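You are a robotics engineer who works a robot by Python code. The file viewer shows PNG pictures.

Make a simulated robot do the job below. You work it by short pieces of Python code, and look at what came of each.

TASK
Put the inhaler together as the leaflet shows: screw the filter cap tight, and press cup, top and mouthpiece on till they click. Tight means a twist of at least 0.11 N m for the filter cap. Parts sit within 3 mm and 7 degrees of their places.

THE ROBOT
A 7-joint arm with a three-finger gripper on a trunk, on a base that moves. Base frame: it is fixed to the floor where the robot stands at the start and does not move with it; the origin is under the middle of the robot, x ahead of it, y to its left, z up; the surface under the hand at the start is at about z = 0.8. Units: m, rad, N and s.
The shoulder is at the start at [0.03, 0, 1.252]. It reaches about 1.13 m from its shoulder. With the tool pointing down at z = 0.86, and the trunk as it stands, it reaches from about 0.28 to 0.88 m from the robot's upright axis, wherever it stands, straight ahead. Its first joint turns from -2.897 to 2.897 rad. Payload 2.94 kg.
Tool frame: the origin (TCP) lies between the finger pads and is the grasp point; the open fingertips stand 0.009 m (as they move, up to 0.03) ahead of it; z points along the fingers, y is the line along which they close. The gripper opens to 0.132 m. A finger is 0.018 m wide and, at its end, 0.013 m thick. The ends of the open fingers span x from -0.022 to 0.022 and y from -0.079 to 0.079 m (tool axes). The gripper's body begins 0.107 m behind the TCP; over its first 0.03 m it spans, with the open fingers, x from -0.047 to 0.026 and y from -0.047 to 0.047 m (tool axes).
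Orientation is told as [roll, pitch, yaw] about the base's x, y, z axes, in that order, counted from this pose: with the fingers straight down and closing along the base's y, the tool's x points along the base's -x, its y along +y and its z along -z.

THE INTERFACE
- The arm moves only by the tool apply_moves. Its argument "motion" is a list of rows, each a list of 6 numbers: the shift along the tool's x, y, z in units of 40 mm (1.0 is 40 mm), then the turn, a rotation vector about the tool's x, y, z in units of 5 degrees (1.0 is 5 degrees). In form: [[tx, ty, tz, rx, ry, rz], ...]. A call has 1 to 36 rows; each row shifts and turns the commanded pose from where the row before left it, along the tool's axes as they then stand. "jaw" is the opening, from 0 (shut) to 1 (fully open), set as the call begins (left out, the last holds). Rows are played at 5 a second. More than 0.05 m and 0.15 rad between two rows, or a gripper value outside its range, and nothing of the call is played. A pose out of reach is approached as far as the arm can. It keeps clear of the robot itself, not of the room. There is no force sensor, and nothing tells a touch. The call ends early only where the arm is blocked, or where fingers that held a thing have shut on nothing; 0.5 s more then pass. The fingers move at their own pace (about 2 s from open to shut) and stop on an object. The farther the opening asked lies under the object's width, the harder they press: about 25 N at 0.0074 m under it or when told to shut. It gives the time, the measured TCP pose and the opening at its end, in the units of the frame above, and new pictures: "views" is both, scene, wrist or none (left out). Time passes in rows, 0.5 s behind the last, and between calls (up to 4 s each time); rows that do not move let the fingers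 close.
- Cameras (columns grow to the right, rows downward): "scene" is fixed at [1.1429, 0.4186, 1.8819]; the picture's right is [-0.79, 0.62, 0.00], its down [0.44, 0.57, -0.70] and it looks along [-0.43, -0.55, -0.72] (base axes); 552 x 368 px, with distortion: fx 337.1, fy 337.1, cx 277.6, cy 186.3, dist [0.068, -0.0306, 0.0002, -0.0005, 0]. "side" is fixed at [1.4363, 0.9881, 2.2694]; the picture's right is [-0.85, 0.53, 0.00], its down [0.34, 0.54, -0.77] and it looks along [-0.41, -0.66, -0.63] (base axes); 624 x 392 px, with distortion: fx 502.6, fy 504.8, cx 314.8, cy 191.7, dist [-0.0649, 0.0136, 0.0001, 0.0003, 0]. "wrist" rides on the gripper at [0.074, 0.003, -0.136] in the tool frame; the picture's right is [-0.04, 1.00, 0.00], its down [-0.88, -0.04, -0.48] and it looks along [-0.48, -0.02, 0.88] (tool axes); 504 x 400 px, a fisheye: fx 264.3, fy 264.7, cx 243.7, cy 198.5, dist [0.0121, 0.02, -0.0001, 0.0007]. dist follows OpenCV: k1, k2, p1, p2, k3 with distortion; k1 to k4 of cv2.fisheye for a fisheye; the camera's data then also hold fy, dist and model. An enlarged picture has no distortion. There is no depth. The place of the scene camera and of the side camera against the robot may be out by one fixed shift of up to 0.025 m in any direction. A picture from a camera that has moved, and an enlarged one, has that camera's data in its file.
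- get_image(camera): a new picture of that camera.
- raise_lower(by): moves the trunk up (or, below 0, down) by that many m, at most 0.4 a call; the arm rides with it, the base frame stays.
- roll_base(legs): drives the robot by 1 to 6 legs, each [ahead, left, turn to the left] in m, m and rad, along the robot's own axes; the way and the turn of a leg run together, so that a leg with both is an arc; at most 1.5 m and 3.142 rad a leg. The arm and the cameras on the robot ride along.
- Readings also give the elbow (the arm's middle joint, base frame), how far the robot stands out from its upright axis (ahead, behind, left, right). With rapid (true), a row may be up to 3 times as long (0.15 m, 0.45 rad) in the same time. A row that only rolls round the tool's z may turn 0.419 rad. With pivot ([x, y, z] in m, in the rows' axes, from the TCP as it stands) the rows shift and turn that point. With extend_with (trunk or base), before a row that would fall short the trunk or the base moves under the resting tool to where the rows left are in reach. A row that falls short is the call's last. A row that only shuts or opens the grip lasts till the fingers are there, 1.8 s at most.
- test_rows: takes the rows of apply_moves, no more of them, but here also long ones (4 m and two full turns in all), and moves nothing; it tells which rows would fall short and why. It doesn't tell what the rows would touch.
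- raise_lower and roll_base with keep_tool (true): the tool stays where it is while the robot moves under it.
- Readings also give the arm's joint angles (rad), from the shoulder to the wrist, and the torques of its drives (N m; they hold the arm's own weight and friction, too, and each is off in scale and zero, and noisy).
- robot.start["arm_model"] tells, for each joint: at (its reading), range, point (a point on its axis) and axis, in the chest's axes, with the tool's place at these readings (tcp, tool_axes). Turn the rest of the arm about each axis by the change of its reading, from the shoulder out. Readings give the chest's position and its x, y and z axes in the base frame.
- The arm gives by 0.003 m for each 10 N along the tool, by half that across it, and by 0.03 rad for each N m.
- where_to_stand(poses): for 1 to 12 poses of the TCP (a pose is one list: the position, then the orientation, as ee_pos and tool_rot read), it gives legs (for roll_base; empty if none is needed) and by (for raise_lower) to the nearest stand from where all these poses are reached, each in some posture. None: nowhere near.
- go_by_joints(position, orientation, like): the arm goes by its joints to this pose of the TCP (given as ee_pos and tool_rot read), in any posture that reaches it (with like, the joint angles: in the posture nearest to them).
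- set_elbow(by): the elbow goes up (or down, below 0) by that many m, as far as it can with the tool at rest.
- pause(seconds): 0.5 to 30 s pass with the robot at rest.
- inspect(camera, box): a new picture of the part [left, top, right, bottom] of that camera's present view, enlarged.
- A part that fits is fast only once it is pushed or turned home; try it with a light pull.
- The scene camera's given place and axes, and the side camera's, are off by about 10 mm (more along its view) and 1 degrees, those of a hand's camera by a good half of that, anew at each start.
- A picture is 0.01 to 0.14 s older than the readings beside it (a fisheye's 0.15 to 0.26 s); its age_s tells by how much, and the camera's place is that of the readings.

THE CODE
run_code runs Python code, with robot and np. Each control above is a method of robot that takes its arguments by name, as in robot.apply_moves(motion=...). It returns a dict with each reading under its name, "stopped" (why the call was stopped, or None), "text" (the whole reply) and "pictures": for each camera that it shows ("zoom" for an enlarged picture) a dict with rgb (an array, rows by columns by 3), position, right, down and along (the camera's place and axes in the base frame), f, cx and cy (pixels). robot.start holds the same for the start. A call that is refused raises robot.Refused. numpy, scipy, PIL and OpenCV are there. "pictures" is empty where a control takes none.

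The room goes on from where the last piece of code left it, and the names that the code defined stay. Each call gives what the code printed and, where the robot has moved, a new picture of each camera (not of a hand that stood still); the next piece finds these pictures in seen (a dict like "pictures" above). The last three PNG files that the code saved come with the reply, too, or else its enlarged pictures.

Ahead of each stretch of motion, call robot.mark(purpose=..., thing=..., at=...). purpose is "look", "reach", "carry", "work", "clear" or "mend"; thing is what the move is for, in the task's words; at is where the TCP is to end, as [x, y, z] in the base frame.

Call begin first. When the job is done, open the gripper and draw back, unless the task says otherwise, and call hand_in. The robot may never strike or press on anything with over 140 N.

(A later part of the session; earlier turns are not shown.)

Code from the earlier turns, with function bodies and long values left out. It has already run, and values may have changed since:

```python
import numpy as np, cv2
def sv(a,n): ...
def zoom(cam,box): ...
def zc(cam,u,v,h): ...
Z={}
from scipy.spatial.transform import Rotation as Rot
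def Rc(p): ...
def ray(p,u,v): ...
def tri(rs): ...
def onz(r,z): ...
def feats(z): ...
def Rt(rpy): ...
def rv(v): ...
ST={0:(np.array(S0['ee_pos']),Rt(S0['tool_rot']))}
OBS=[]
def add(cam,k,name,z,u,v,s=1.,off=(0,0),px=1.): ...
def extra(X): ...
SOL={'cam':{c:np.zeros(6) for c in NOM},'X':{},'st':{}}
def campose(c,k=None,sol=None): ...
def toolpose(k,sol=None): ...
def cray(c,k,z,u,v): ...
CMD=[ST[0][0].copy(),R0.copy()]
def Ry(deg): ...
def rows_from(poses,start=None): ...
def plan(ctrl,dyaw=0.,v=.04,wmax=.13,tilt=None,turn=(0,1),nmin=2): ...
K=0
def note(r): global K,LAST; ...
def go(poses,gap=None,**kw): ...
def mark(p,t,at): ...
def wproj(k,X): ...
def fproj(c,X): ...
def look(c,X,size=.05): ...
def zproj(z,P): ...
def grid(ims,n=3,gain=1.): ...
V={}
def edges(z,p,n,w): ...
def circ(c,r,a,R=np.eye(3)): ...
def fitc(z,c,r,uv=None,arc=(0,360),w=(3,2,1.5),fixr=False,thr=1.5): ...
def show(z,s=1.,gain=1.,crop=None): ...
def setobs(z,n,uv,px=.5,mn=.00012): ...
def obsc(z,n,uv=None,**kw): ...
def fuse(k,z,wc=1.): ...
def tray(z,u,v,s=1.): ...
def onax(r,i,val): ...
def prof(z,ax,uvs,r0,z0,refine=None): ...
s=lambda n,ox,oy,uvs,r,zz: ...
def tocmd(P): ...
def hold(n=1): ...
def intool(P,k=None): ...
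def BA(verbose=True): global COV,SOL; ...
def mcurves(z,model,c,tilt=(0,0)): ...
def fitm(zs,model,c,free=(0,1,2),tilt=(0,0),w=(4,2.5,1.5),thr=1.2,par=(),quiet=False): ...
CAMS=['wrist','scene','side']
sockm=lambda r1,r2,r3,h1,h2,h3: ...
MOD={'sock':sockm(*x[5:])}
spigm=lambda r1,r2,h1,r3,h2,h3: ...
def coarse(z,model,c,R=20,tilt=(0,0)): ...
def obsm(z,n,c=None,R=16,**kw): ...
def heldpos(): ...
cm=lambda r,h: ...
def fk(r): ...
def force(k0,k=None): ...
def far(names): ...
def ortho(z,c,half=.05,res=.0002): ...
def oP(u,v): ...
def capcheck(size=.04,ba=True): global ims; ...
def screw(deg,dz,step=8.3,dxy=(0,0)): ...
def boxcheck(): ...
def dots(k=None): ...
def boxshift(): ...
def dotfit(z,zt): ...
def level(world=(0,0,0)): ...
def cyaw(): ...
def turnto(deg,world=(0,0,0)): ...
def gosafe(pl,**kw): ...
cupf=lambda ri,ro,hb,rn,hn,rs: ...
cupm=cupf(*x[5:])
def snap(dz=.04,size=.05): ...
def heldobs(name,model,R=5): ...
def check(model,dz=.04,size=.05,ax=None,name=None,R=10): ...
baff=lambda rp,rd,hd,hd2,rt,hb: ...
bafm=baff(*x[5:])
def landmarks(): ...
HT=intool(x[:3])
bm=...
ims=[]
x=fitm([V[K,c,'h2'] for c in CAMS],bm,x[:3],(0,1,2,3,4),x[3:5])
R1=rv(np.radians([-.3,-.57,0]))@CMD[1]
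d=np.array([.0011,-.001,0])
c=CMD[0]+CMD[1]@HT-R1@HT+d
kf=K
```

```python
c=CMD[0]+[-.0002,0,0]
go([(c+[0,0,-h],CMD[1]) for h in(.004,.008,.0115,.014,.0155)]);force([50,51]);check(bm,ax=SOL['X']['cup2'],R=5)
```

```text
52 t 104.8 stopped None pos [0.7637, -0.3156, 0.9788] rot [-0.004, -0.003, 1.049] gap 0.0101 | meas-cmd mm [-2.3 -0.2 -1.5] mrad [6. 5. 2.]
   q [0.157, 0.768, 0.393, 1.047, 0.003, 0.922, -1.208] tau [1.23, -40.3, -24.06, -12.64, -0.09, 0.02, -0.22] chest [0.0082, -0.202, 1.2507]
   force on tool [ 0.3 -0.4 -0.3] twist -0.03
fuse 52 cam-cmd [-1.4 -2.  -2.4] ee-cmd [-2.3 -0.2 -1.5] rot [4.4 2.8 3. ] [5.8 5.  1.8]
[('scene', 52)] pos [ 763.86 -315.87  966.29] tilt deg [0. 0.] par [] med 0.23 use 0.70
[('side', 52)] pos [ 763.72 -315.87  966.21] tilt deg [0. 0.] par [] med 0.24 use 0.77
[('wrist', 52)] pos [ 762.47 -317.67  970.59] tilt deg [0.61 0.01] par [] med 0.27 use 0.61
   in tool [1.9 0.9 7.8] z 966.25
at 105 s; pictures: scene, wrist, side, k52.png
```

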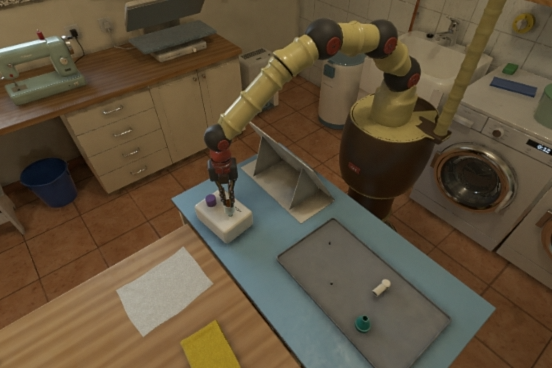

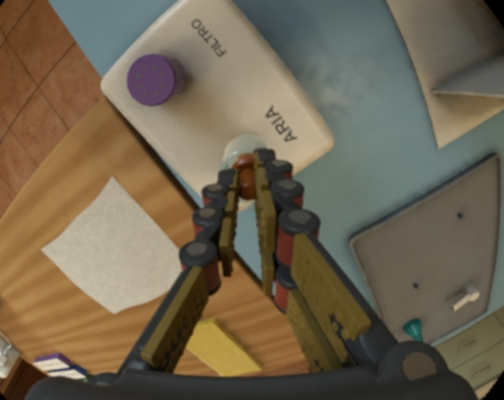

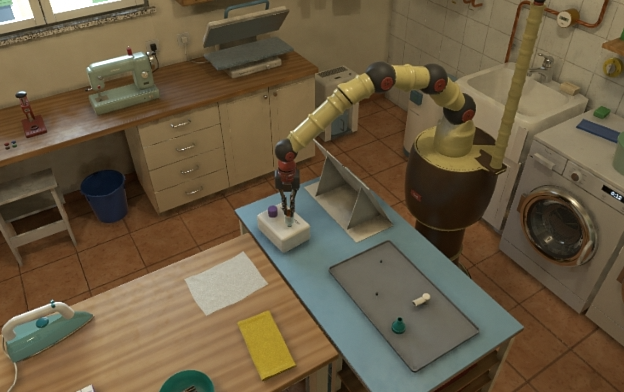

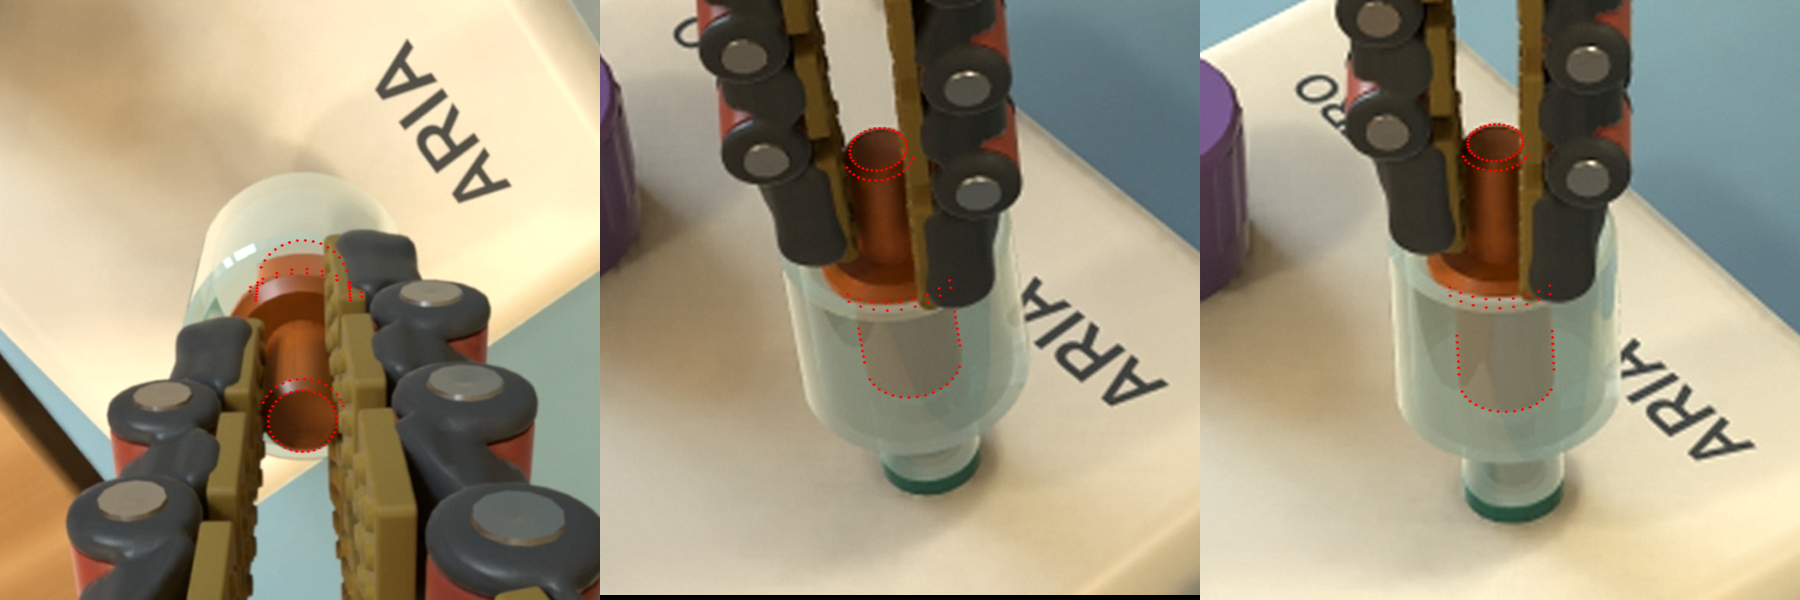

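```python
mark('clear','orange insert',CMD[0]+[0,0,.04])
go([(CMD[0]+[0,0,.0008],CMD[1])]*3,gap=.036)
OFF=np.array([-.003,-.001,-.0015]);tg=SOL['X']['top']+[0,0,.055]-OFF
mark('reach','top',SOL['X']['top']+[0,0,.015])
pl=plan([CMD[0]+[0,0,.02],CMD[0]+[0,0,.07],[.68,.18,1.03],tg+[0,0,.05],tg],turn=(.1,.9),**turnto(60))
gosafe(pl)
for c in CAMS: V[K,c,'top']=look(c,SOL['X']['top']-[0,0,.025],.04)
fuse(K,V[K,'wrist','top'],0);ims=[]
topf=lambda rn,rs,hs,ri,hb:[('full',.00793,0),('near',rn,-.0013),((-130,130),rs,hs),((-100,100),ri,hs),('near',rs,hb)];par=[.0107,.0237,-.0386,.0204,-.052]
z=V[K,'wrist','top'];obsc(z,'top',zproj(z,coarse(z,topf(*par)[:1],SOL['X']['top']))[0]);far(['mouth'])
for c in CAMS[1:]: V[K,c,'cup2']=z=look(c,SOL['X']['cup2']-[0,0,.015],.045);fitm([z],bm[:3],np.r_[SOL['X']['cup2'][:2],.9662],(0,2));ims.append(show(z,1.4,1.2,252))
BA(['top']);print(intool(SOL['X']['top']),toolpose(K)[0]-CMD[0],Rot.from_matrix(toolpose(K)[1]@CMD[1].T).as_rotvec())
x=fitm([V[K,'wrist','top'],Z['scene','top'],Z['side','top']],topf,SOL['X']['top'],(),par=par,w=(5,3,2,1.5));topm=topf(*x[5:]);MOD['top']=topm
sv(grid([show(z,1,1.3,252) for z in[V[K,'wrist','top'],Z['scene','top'],Z['side','top']]]+ims),'b1.png')
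```

```text
53 t 106.2 stopped None pos [0.7636, -0.3159, 0.9791] rot [-0.004, -0.003, 1.049] gap 0.0363 | meas-cmd mm [-2.4 -0.5 -2. ] mrad [6. 5. 2.]
   q [0.157, 0.768, 0.393, 1.045, 0.003, 0.923, -1.208] tau [1.0, -39.77, -24.07, -13.0, -0.19, 0.11, -0.15] chest [0.0082, -0.202, 1.2507]
54 t 111.4 stopped None pos [0.6594, 0.2541, 0.9103] rot [0.001, 0.001, 1.049] gap 0.0363 | meas-cmd mm [-2.6 -1.4 -1.3] mrad [-0.  1.  2.]
   q [-0.627, 0.965, 0.351, 0.885, 0.0, 0.934, -0.421] tau [0.72, -41.64, -24.76, -13.06, -0.04, 0.15, -0.13] chest [0.0069, -0.1952, 1.2503]
fuse 54 cam-cmd [-2.8 -1.7 -1.6] ee-cmd [-2.6 -1.4 -1.3] rot [-2.1  1.2  3.2] [-0.4  1.4  1.8]
wrist 54 top [0.66   0.2533 0.8551] r 7.87 [242.5 320.4] rms 0.20 use 0.99
wrist 54 mouth [0.5077 0.2169 0.8396] r 11.05 [207.5 273.9] rms 0.76 use 0.97
[('scene', 54)] pos [ 763.82 -315.87  964.31] tilt deg [0. 0.] par [] med 0.21 use 0.53
[('side', 54)] pos [ 763.23 -315.87  966.1 ] tilt deg [0. 0.] par [] med 0.32 use 0.32
rms 0.31 bad [] base [ 0.0008  0.     -0.    ]
wrist [-0.0024 -0.0011  0.0086  0.0016 -0.0039 -0.0062] [0.0003 0.0002 0.0006 0.001  0.0008 0.0009]
top [0.6593 0.2542 0.8551] [0.0005 0.0005 0.0008]
[-0.0001 -0.0009  0.0555] [-0.0034 -0.0009 -0.0011] [-0.0011  0.0017  0.0024]
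[('wrist', 54), ('scene', 0), ('side', 0)] pos [659.32 254.18 855.05] tilt deg [0. 0.] par [ 10.41  23.72 -38.1   20.41 -52.11] med 0.25 use 0.99
at 111 s; pictures: scene, wrist, side, b1.png
```

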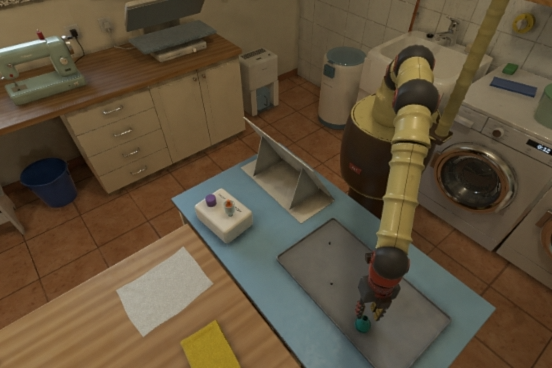

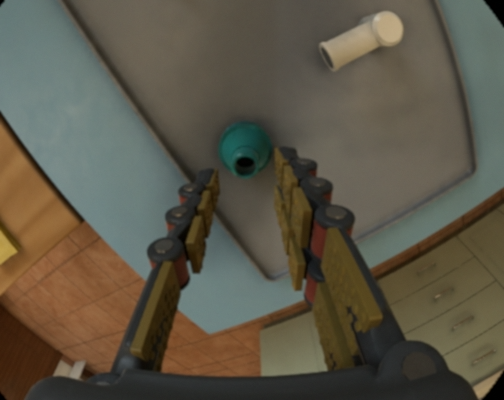

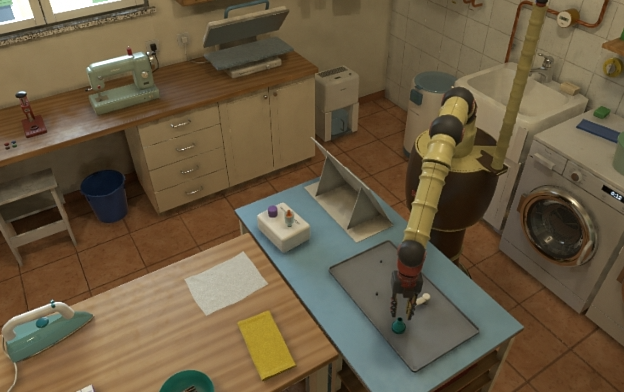

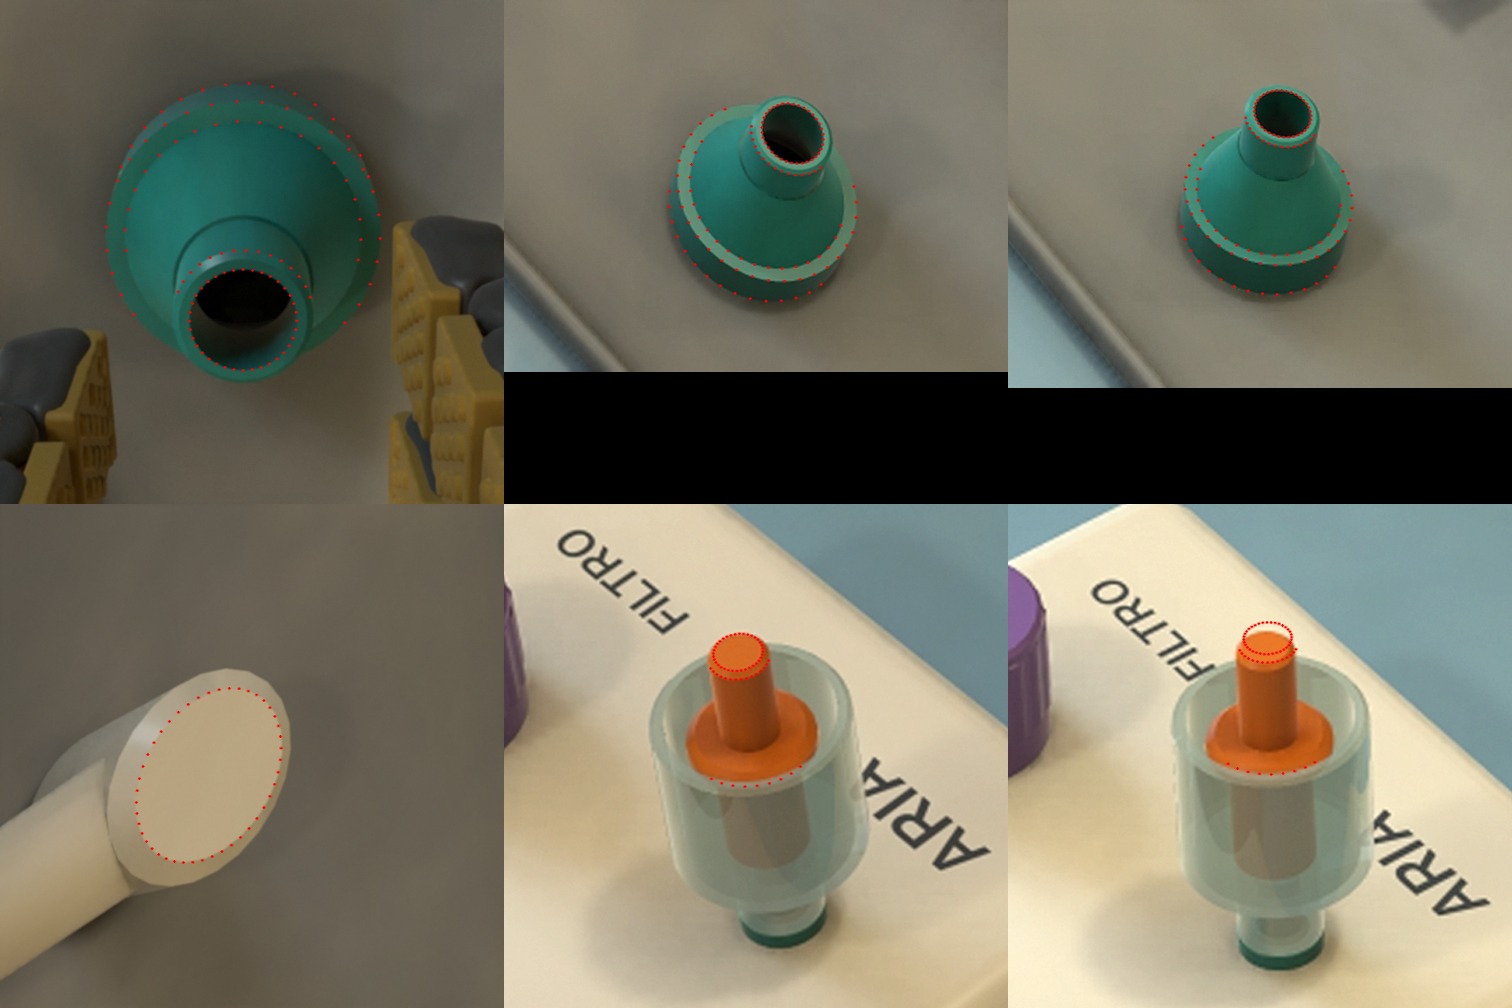

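```python
for c in CAMS[1:]: z=V[K,c,'cup2'];fitm([z],bm[:2]+bm[4:],np.r_[SOL['X']['cup2'][:2],.9642],(0,2))
z=V[38,'wrist','cup'];fitm([z],lambda h:[((140,220),.01715,h)],SOL['X']['cup'],(),par=[-.037],w=(6,3,2))
tg=tocmd(SOL['X']['top']+[0,0,.015]-CMD[1]@[0,.0004,0]);mark('reach','top',tg)
go(plan([[tg[0],tg[1],.895],tg],v=.018))
V[K,'wrist','top']=z=look('wrist',SOL['X']['top']-[0,0,.02],.04);fuse(K,z,0);x=fitm([z],topm,coarse(z,topm,SOL['X']['top']),(0,1));e=intool(x[:3]);print(e);ims=[show(z,1,1.5)]
e=(e-[0,.0004,0])*[1,1,0];assert np.abs(e).max()<.002
go([(CMD[0]+CMD[1]@e*.7,CMD[1])]*3 if np.abs(e).max()>.0006 else hold(),gap=.011)
V[K,'wrist','top']=z=look('wrist',SOL['X']['top']-[0,0,.02],.04);fuse(K,z,0);x=fitm([z],topm,coarse(z,topm,SOL['X']['top']),(0,1,3,4));HT=intool(x[:3]);print(HT);ims.append(show(z,1,1.5))
z=look('side',SOL['X']['top']-[0,0,.02],.04);fitm([z],topm,SOL['X']['top'],(0,1,3,4));ims.append(show(z,1.4,1.5,252))
sv(grid(ims),'b2.png')
```

```text
[('scene', 54)] pos [ 763.9 -315.9  964.3] tilt deg [0. 0.] par [] med 0.02 use 0.89
[('side', 54)] pos [ 763.91 -315.9   964.08] tilt deg [0. 0.] par [] med 0.01 use 0.89
[('wrist', 38)] pos [522.92 -22.53 860.52] tilt deg [0. 0.] par [-36.8] med 0.00 use 1.00
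55 t 112.5 stopped None pos [0.6581, 0.2541, 0.8694] rot [0.001, 0.003, 1.049] gap 0.0363 | meas-cmd mm [-4.9 -0.8 -1.8] mrad [-2.  2.  2.]
   q [-0.627, 1.028, 0.356, 0.855, -0.002, 0.897, -0.421] tau [1.61, -42.34, -24.69, -12.83, -0.19, 0.0, -0.14] chest [0.007, -0.195, 1.2503]
fuse 55 cam-cmd [-5.  -1.2 -1.5] ee-cmd [-4.9 -0.8 -1.8] rot [-2.4  0.   1.2] [-2.1  2.4  1.8]
[('wrist', 55)] pos [657.13 254.05 855.05] tilt deg [0. 0.] par [] med 0.33 use 0.51
[0.0003 0.0009 0.0145]
56 t 113.5 stopped None pos [0.6582, 0.2536, 0.8692] rot [0.001, 0.003, 1.049] gap 0.0198 | meas-cmd mm [-4.8 -1.3 -2. ] mrad [-2.  2.  2.]
   q [-0.627, 1.03, 0.356, 0.853, -0.002, 0.899, -0.421] tau [0.78, -42.26, -24.83, -12.52, -0.14, 0.16, -0.22] chest [0.0069, -0.1951, 1.2503]
fuse 56 cam-cmd [-4.9 -1.6 -1.7] ee-cmd [-4.8 -1.3 -2. ] rot [-3.5  1.1  1.2] [-2.1  2.4  1.8]
[('wrist', 56)] pos [658.1  254.43 855.05] tilt deg [-0.01 -0.37] par [] med 0.24 use 0.84
[-0.0009  0.0006  0.0143]
[('side', 56)] pos [659.39 253.9  855.05] tilt deg [-0.31 -0.1 ] par [] med 0.24 use 0.87
at 114 s; pictures: scene, wrist, side, b2.png
```

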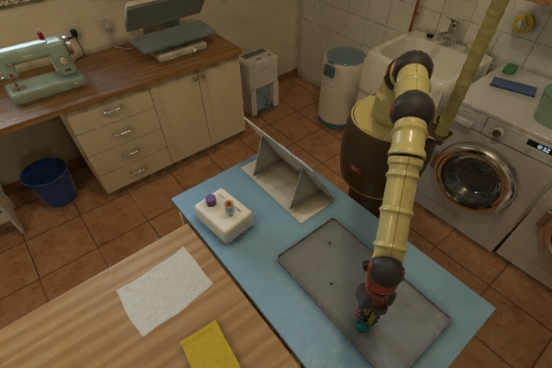

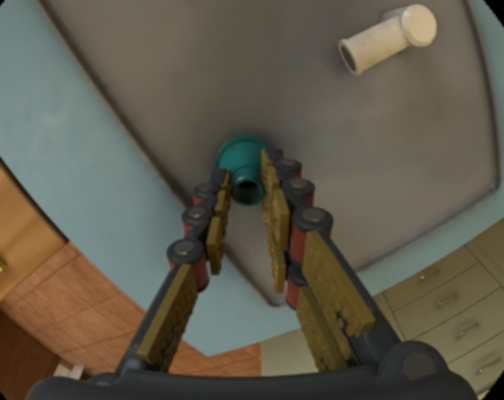

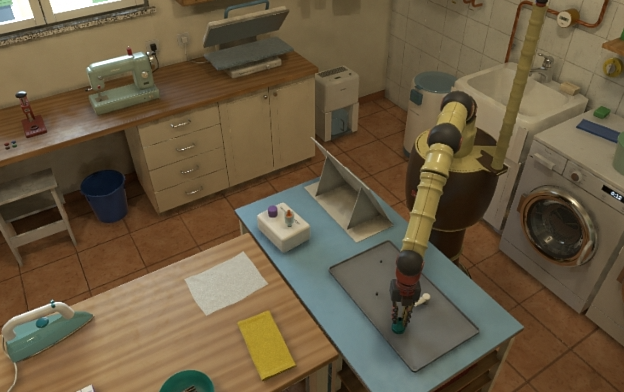

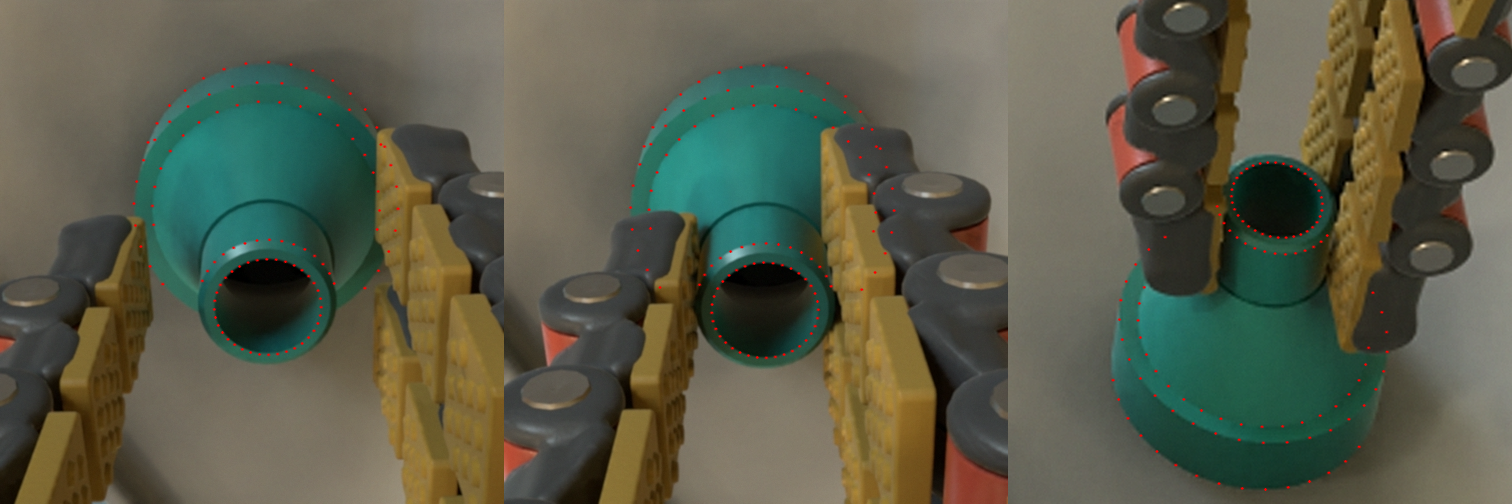

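```python
HT=np.array([-.0008,.0006,.0146]);OFF=np.array([-.002,-.001,-.0025])
tg=SOL['X']['cup2']+[0,0,.052+.008]-CMD[1]@HT-OFF
mark('carry','top',tg-[0,0,.018])
pl=plan([CMD[0]+[0,0,.03],CMD[0]+[0,0,.13],[.74,-.17,1.11],tg+[0,0,.075],tg+[0,0,.02],tg]);print(np.array([p for p,_ in pl]).round(3)[-7:])
gosafe(pl);snap(.045,.055);ims=[];kf=K
landmarks();far(['mouth'])
cupl=[cupm[1],('side',.02,-.025,-.035)]
z=V[K,'wrist','held'];x=fitm([z],[((-45,45),.02,-.0369)],coarse(z,[((-45,45),.02,-.0369)],SOL['X']['cup2'],8),(0,1));ims.append(show(z,1,1.2))
BA(['cup2']);print(heldpos(),toolpose(K)[0]-CMD[0])
for c in CAMS:
    V[K,c,'h2']=z=look(c,heldpos()-[0,0,.035],.04);fitm([z],topm,coarse(z,topm,heldpos(),8),(0,1,3,4));ims.append(show(z,1 if c=='wrist' else 1.4,1.3,252))
sv(grid(ims),'b3.png')
```

```text
[[ 0.746 -0.204  1.103]
 [ 0.753 -0.242  1.104]
 [ 0.759 -0.28   1.098]
 [ 0.765 -0.313  1.08 ]
 [ 0.766 -0.316  1.051]
 [ 0.766 -0.316  1.032]
 [ 0.766 -0.316  1.022]]
57 t 119.2 stopped None pos [0.7644, -0.3163, 1.02] rot [0.003, -0.002, 1.049] gap 0.0198 | meas-cmd mm [-1.1 -0.4 -2.2] mrad [3. 2. 2.]
   q [0.159, 0.723, 0.374, 1.052, 0.005, 0.988, -1.21] tau [0.23, -38.79, -25.19, -13.27, -0.06, 0.22, -0.13] chest [0.008, -0.2013, 1.251]
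fuse 57 cam-cmd [-2.7 -1.1 -1.9] ee-cmd [-1.1 -0.4 -2.2] rot [3.8 1.2 2.7] [3.2 1.6 1.8]
[('wrist', 57)] pos [ 789.78 -408.05  916.5 ] tilt deg [0. 0.] par [] med 0.20 use 0.99
wrist 57 mouth [0.5074 0.2197 0.8395] r 10.92 [237.6 253.1] rms 0.63 use 0.56
[('wrist', 57)] pos [ 764.04 -315.6   945.13] tilt deg [0. 0.] par [] med 0.02 use 1.00
rms 0.31 bad [] base [ 0.0008  0.     -0.    ]
wrist [-0.0024 -0.0011  0.0086  0.0017 -0.0038 -0.0063] [0.0003 0.0002 0.0006 0.001  0.0007 0.0008]
cup2 [ 0.7635 -0.3159  0.9452] [0.0003 0.0004 0.0007]
[ 0.763  -0.3157  1.0054] [-0.0024 -0.0009 -0.0023]
[('wrist', 57)] pos [ 763.12 -315.57 1005.36] tilt deg [ 0.28 -0.37] par [] med 0.25 use 0.83
[('scene', 57)] pos [ 763.09 -315.66 1005.36] tilt deg [ 0.06 -0.25] par [] med 0.24 use 0.92
[('side', 57)] pos [ 763.19 -315.57 1005.36] tilt deg [ 0.2  -0.27] par [] med 0.24 use 0.92
at 119 s; pictures: scene, wrist, side, b3.png
```

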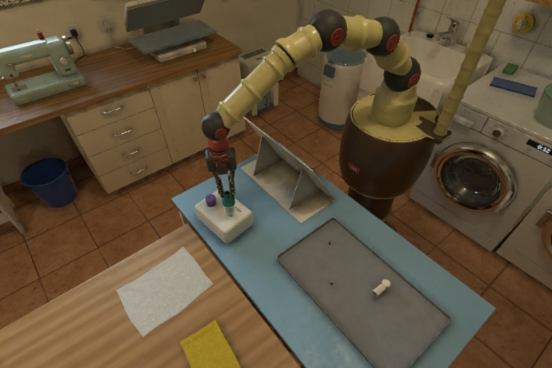

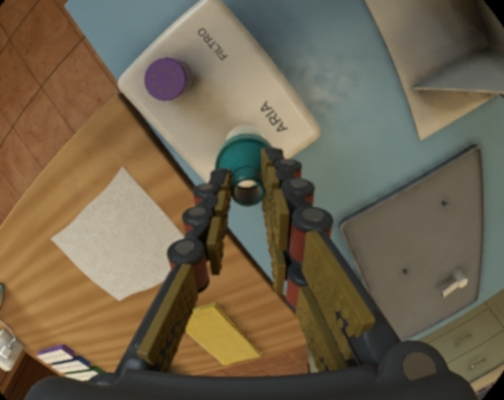

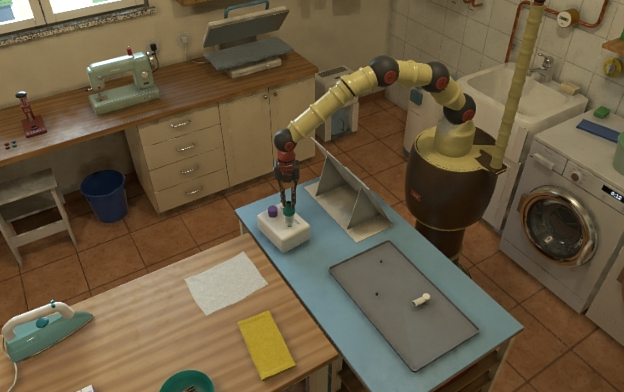

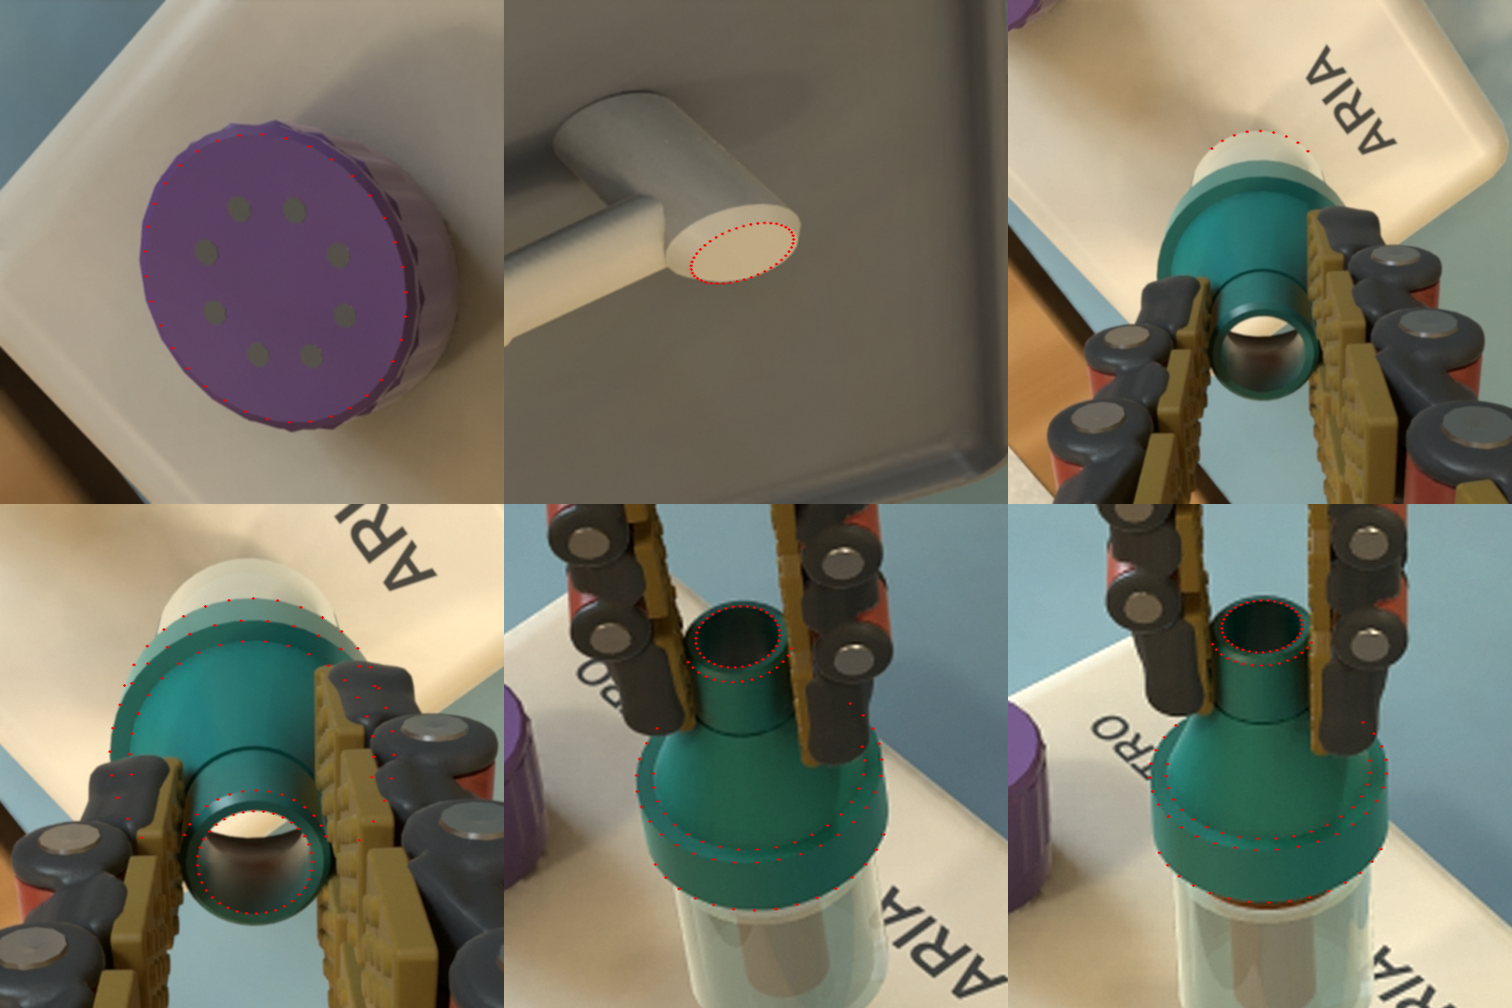

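```python
c=CMD[0]+[.0001,-.00045,0]
go([(c+[0,0,-h],CMD[1]) for h in(.003,.007,.0105,.0135)]);force([50,51,57]);check(topm,ax=SOL['X']['cup2'],R=8)
```

```text
58 t 120.4 stopped None pos [0.7644, -0.3161, 1.0053] rot [0.004, 0.0, 1.049] gap 0.0198 | meas-cmd mm [-1.2  0.2 -3.4] mrad [2. 3. 2.]
   q [0.159, 0.742, 0.379, 1.045, 0.005, 0.972, -1.211] tau [1.72, -40.3, -25.36, -13.09, -0.06, -0.01, -0.19] chest [0.0083, -0.2014, 1.251]
   force on tool [-0.1  0.1 -1. ] twist 0.01
fuse 58 cam-cmd [-2.  -2.1 -3.6] ee-cmd [-1.2  0.2 -3.4] rot [3.9 2.  1.6] [2.  3.5 1.8]
[('scene', 58)] pos [ 764.04 -315.86  991.04] tilt deg [0. 0.] par [] med 0.26 use 0.96
[('side', 58)] pos [ 764.06 -315.86  990.82] tilt deg [0. 0.] par [] med 0.24 use 0.88
[('wrist', 58)] pos [ 764.   -316.06  990.63] tilt deg [ 0.08 -0.01] par [] med 0.24 use 0.83
   in tool [-1.   0.6 14.6] z 990.93
at 120 s; pictures: scene, wrist, side, k58.png
```

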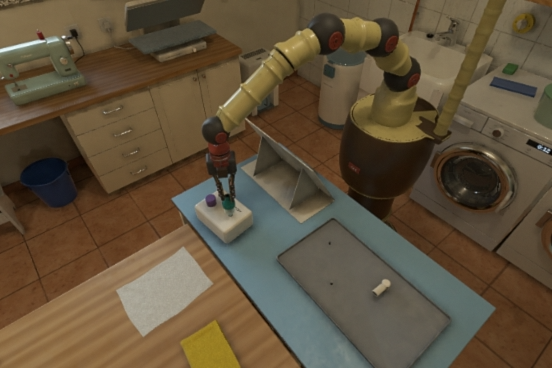

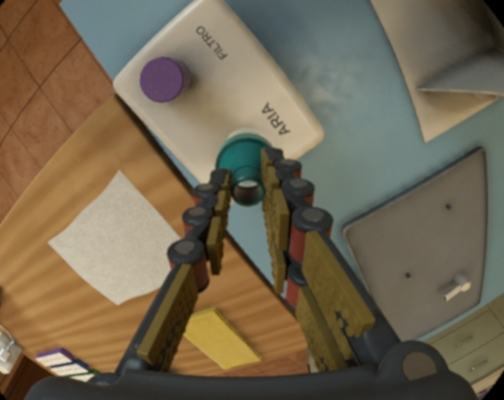

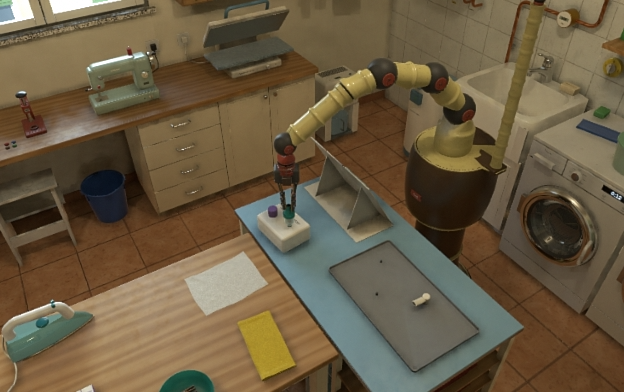

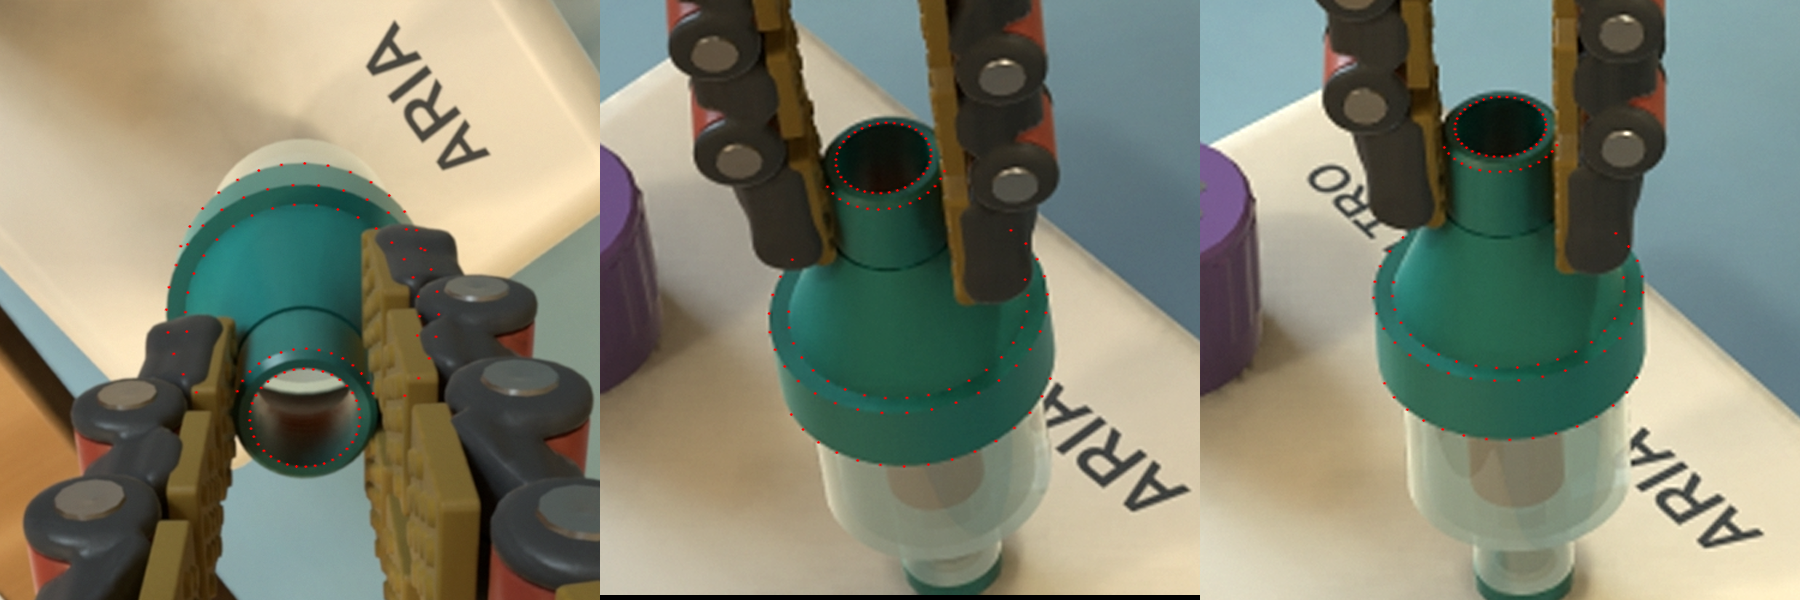

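```python
c=CMD[0]+[-.0005,0,0];mark('work','top',c-[0,0,.008])
go([(c+[0,0,-h],CMD[1]) for h in(.0025,.005,.008,.011,.0135,.0155)]);force([50,51,57,58]);zt=check(topm,ax=SOL['X']['cup2'],R=8)
```

```text
59 t 121.8 stopped None pos [0.7642, -0.3179, 1.0018] rot [0.003, -0.002, 1.049] gap 0.0198 | meas-cmd mm [-0.9 -1.6  8.6] mrad [3. 2. 2.]
   q [0.159, 0.759, 0.377, 1.031, 0.005, 0.97, -1.21] tau [0.05, -25.88, -15.54, -8.41, 0.29, -1.9, -0.15] chest [0.0046, -0.2025, 1.2513]
   force on tool [-7.5 -0.5 21.1] twist 0.03
fuse 59 cam-cmd [-2.6 -2.   7.2] ee-cmd [-0.9 -1.6  8.6] rot [2.6 0.3 1.5] [3.2 1.6 1.8]
[('scene', 59)] pos [ 763.65 -315.86  987.44] tilt deg [0. 0.] par [] med 0.28 use 0.93
[('side', 59)] pos [ 763.73 -315.86  987.26] tilt deg [0. 0.] par [] med 0.26 use 0.93
[('wrist', 59)] pos [ 763.46 -316.88  986.5 ] tilt deg [-0.01  0.14] par [] med 0.20 use 0.78
   in tool [-1.1  0.5 14.6] z 987.35
at 122 s; pictures: scene, wrist, side, k59.png
```

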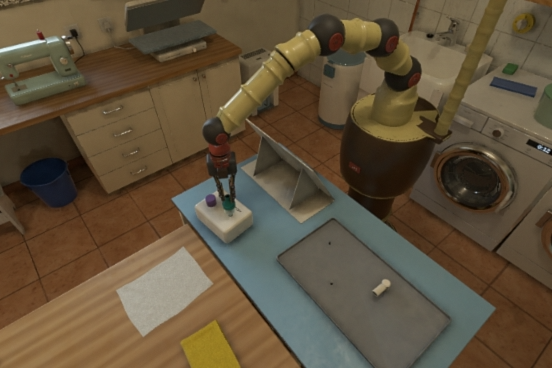

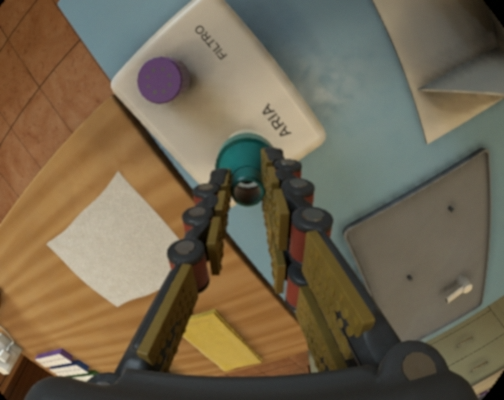

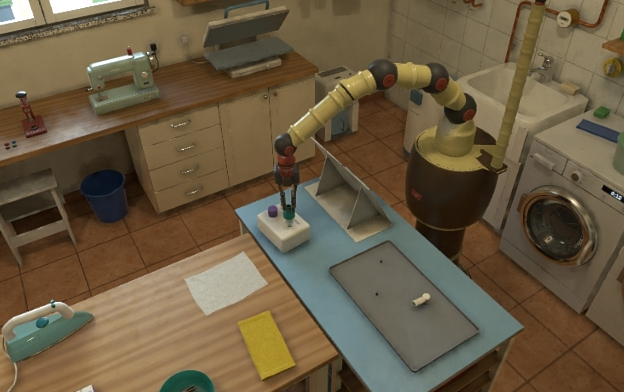

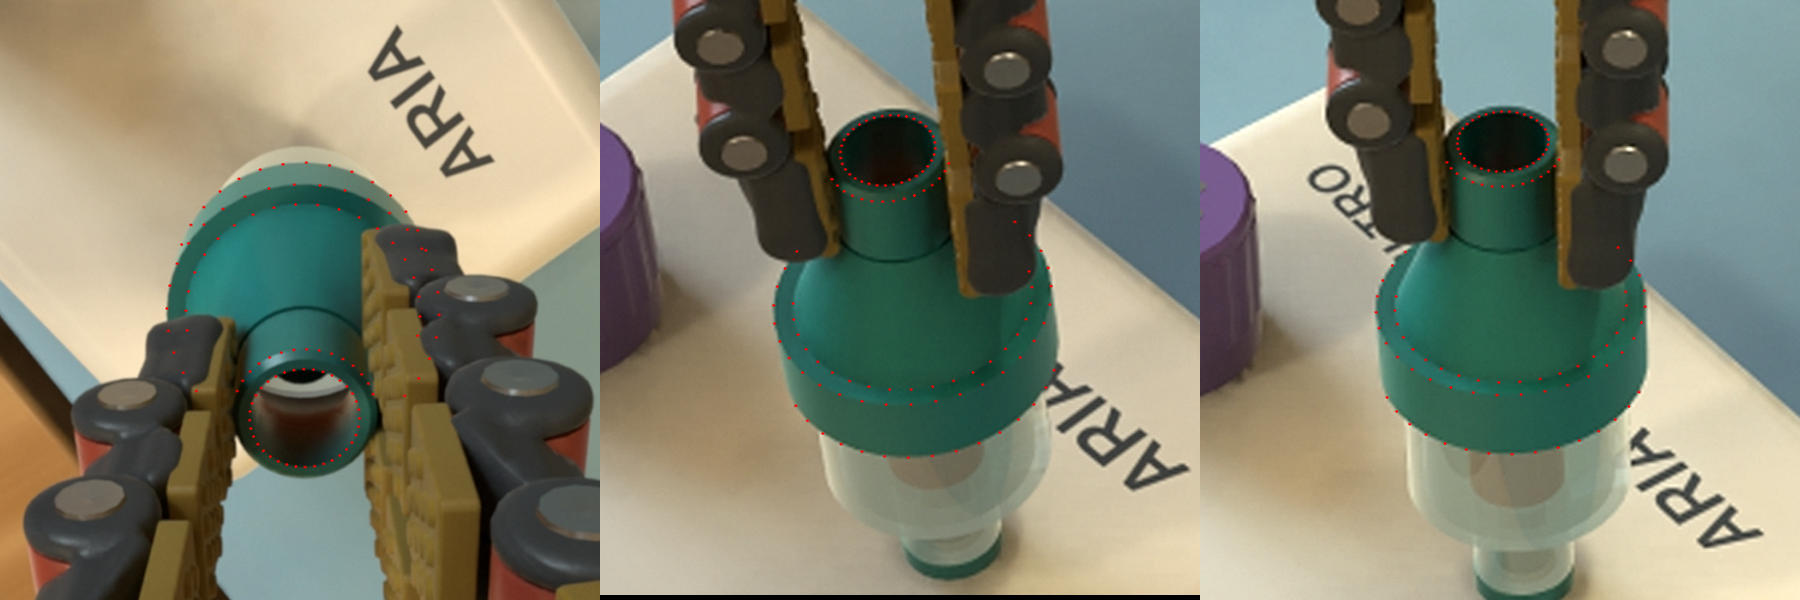

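```python
c=CMD[0].copy();mark('work','top',ST[K][0])
go([(c+[0,0,h],CMD[1]) for h in(.005,.0095,.0125,.0143)]);force([50,51,57,58]);zt=check(topm,ax=SOL['X']['cup2'],R=8)
# spout direction on the tray
z=V[2,'wrist','spout'];e=[onz(cray('wrist',2,z,u/2,v/2),.836) for u,v in [(322,748),(484,877)]];m=np.mean(e,0)-SOL['X']['mouth'];print(e,m,np.degrees(np.arctan2(m[1],m[0])))
t=tri([cray('scene',0,Z['scene','mouth'],192,632-372),cray('side',0,Z['side','mouth'],227,623-388),cray('wrist',13,V[13,'wrist','top'],771-504,394),cray('wrist',14,V[14,'wrist','top'],1,1)][:2]+[cray('wrist',13,V[13,'wrist','baf'],268,394)]);m=t[0]-SOL['X']['mouth'];print(t,np.degrees(np.arctan2(m[1],m[0])))
```

```text
60 t 122.8 stopped None pos [0.764, -0.3178, 1.0018] rot [0.001, 0.0, 1.049] gap 0.0198 | meas-cmd mm [-1.1 -1.5 -5.7] mrad [0. 1. 2.]
   q [0.159, 0.737, 0.386, 1.052, 0.003, 0.958, -1.208] tau [0.46, -43.06, -26.71, -13.97, 0.06, 0.63, -0.26] chest [0.0089, -0.2038, 1.2504]
   force on tool [ 2.1 -1.3 -5.2] twist -0.08
fuse 60 cam-cmd [-2.8 -2.1 -7.2] ee-cmd [-1.1 -1.5 -5.7] rot [ 1.3 -1.1  1.4] [0.5 0.9 1.8]
[('scene', 60)] pos [ 763.54 -315.86  987.48] tilt deg [0. 0.] par [] med 0.26 use 0.92
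[('side', 60)] pos [ 763.59 -315.86  987.29] tilt deg [0. 0.] par [] med 0.25 use 0.92
[('wrist', 60)] pos [ 763.23 -316.91  986.47] tilt deg [-0.06  0.07] par [] med 0.23 use 0.77
   in tool [-1.1  0.5 14.6] z 987.39
[array([0.5637, 0.2057, 0.836 ]), array([0.5633, 0.2293, 0.836 ])] [ 0.0568 -0.0003 -0.0036] -0.2788260094387847
(array([0.5635, 0.2175, 0.8351]), [np.float64(0.0004243139010000692), np.float64(0.0002361008778522307), np.float64(0.0005662841675671588)]) -0.37378665897623337
at 123 s; pictures: scene, wrist, side, k60.png
```

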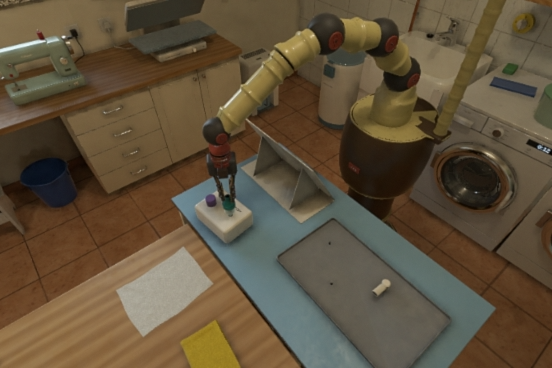

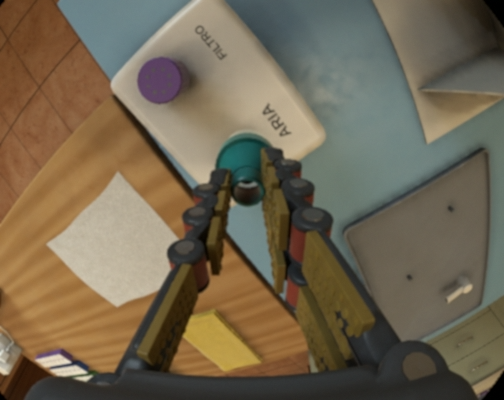

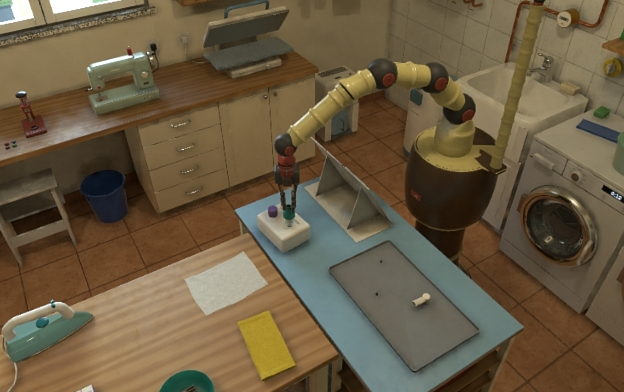

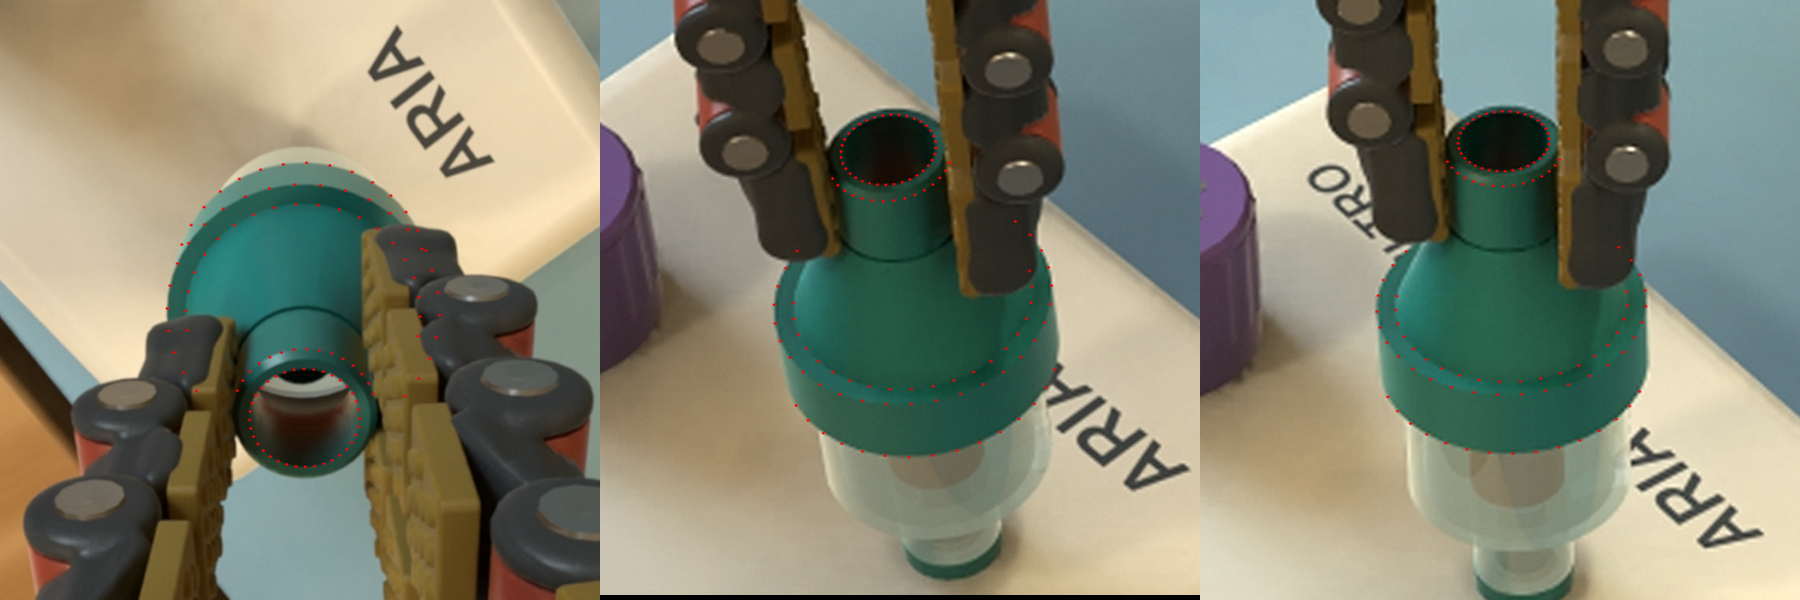

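```python
mark('clear','top',CMD[0]+[0,0,.04])
go(hold(),gap=.044)
OFF=np.array([-.0035,-.0012,-.002]);tg=SOL['X']['mouth']+[0,0,.055]-OFF
mark('reach','mouthpiece',SOL['X']['mouth']+[0,0,.008])
pl=plan([CMD[0]+[0,0,.02],CMD[0]+[0,0,.06],[.66,.10,1.04],tg+[0,0,.06],tg],turn=(.1,.9),**turnto(-.4))
gosafe(pl)
for c in CAMS: V[K,c,'mouth']=look(c,SOL['X']['mouth']+[.02,0,-.01],.05)
fuse(K,V[K,'wrist','mouth'],0);ims=[]
mf=lambda r,h,hb:[('full',.011,0),((-100,100),r,h),((-60,60),r,hb)];par=[.0141,-.0035,-.036]
z=V[K,'wrist','mouth'];obsc(z,'mouth',zproj(z,coarse(z,mf(*par)[:2],SOL['X']['mouth']))[0])
SOL['X']['top2']=np.r_[SOL['X']['cup2'][:2],.98738]
for c in CAMS[1:]: V[K,c,'top2']=z=look(c,SOL['X']['top2']-[0,0,.035],.045);fitm([z],topm,SOL['X']['top2'],(0,1,3,4));obsm(z,'top2',R=3);ims.append(show(z,1.4,1.2,252))
t2=[o for o in OBS if o[2]=='top2'];OBS[:]=[o for o in OBS if o[2]!='top2']
BA(['mouth']);print(intool(SOL['X']['mouth']),toolpose(K)[0]-CMD[0],Rot.from_matrix(toolpose(K)[1]@CMD[1].T).as_rotvec())
zz=[V[K,'wrist','mouth'],V[5,'wrist','mouth'],V[47,'wrist','mouth']]
x=fitm(zz,mf,SOL['X']['mouth'],(3,4),par=par,w=(6,3,2,1.5));mm=mf(*x[5:]);MOD['mouth']=mm
sv(grid([show(z,1,1.1,252) for z in zz]+ims),'b4.png')
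```

```text
61 t 124.2 stopped None pos [0.7628, -0.3173, 1.0055] rot [0.001, 0.0, 1.049] gap 0.0443 | meas-cmd mm [-2.3 -1.  -2. ] mrad [0. 1. 2.]
   q [0.159, 0.735, 0.382, 1.052, 0.003, 0.963, -1.21] tau [1.46, -38.66, -24.82, -13.39, -0.16, 0.13, -0.2] chest [0.0085, -0.2024, 1.2504]
62 t 129.5 stopped None pos [0.5062, 0.2176, 0.8961] rot [0.001, 0.004, 0.0] gap 0.0443 | meas-cmd mm [-4.  -1.4 -0.5] mrad [1. 4. 7.]
   q [-0.721, 0.611, 0.586, 1.314, 0.005, 0.627, 0.716] tau [1.37, -35.53, -21.93, -10.16, -0.09, -0.05, -0.15] chest [0.0055, -0.1963, 1.2503]
fuse 62 cam-cmd [-3.3 -0.8 -0.3] ee-cmd [-4.  -1.4 -0.5] rot [1.9 3.2 7.3] [1. 4. 7.]
wrist 62 mouth [0.5064 0.2166 0.8396] r 10.83 [240.  183.1] rms 0.44 use 0.97
[('scene', 62)] pos [ 763.45 -315.99  987.38] tilt deg [-0.08  0.02] par [] med 0.24 use 0.96
[('scene', 62)] pos [ 763.44 -316.01  987.38] tilt deg [0. 0.] par [] med 0.24 use 0.96
[('side', 62)] pos [ 763.57 -315.83  987.38] tilt deg [-0.04  0.02] par [] med 0.24 use 0.96
[('side', 62)] pos [ 763.57 -315.84  987.38] tilt deg [0. 0.] par [] med 0.24 use 0.96
rms 0.31 bad [] base [ 0.0008 -0.0003  0.0001]
wrist [-0.0024 -0.0011  0.0085  0.0017 -0.0037 -0.0067] [0.0003 0.0002 0.0006 0.001  0.0007 0.0008]
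mouth [0.5065 0.2175 0.8397] [0.0004 0.0004 0.0007]
[ 0.     -0.0013  0.0565] [-0.0035 -0.0004 -0.0003] [0.0017 0.0035 0.0071]
[('wrist', 62), ('wrist', 5), ('wrist', 47)] pos [506.53 217.46 839.75] tilt deg [-0.62  2.73] par [ 13.94  -2.98 -36.02] med 0.25 use 0.89
at 129 s; pictures: scene, wrist, side, b4.png
```

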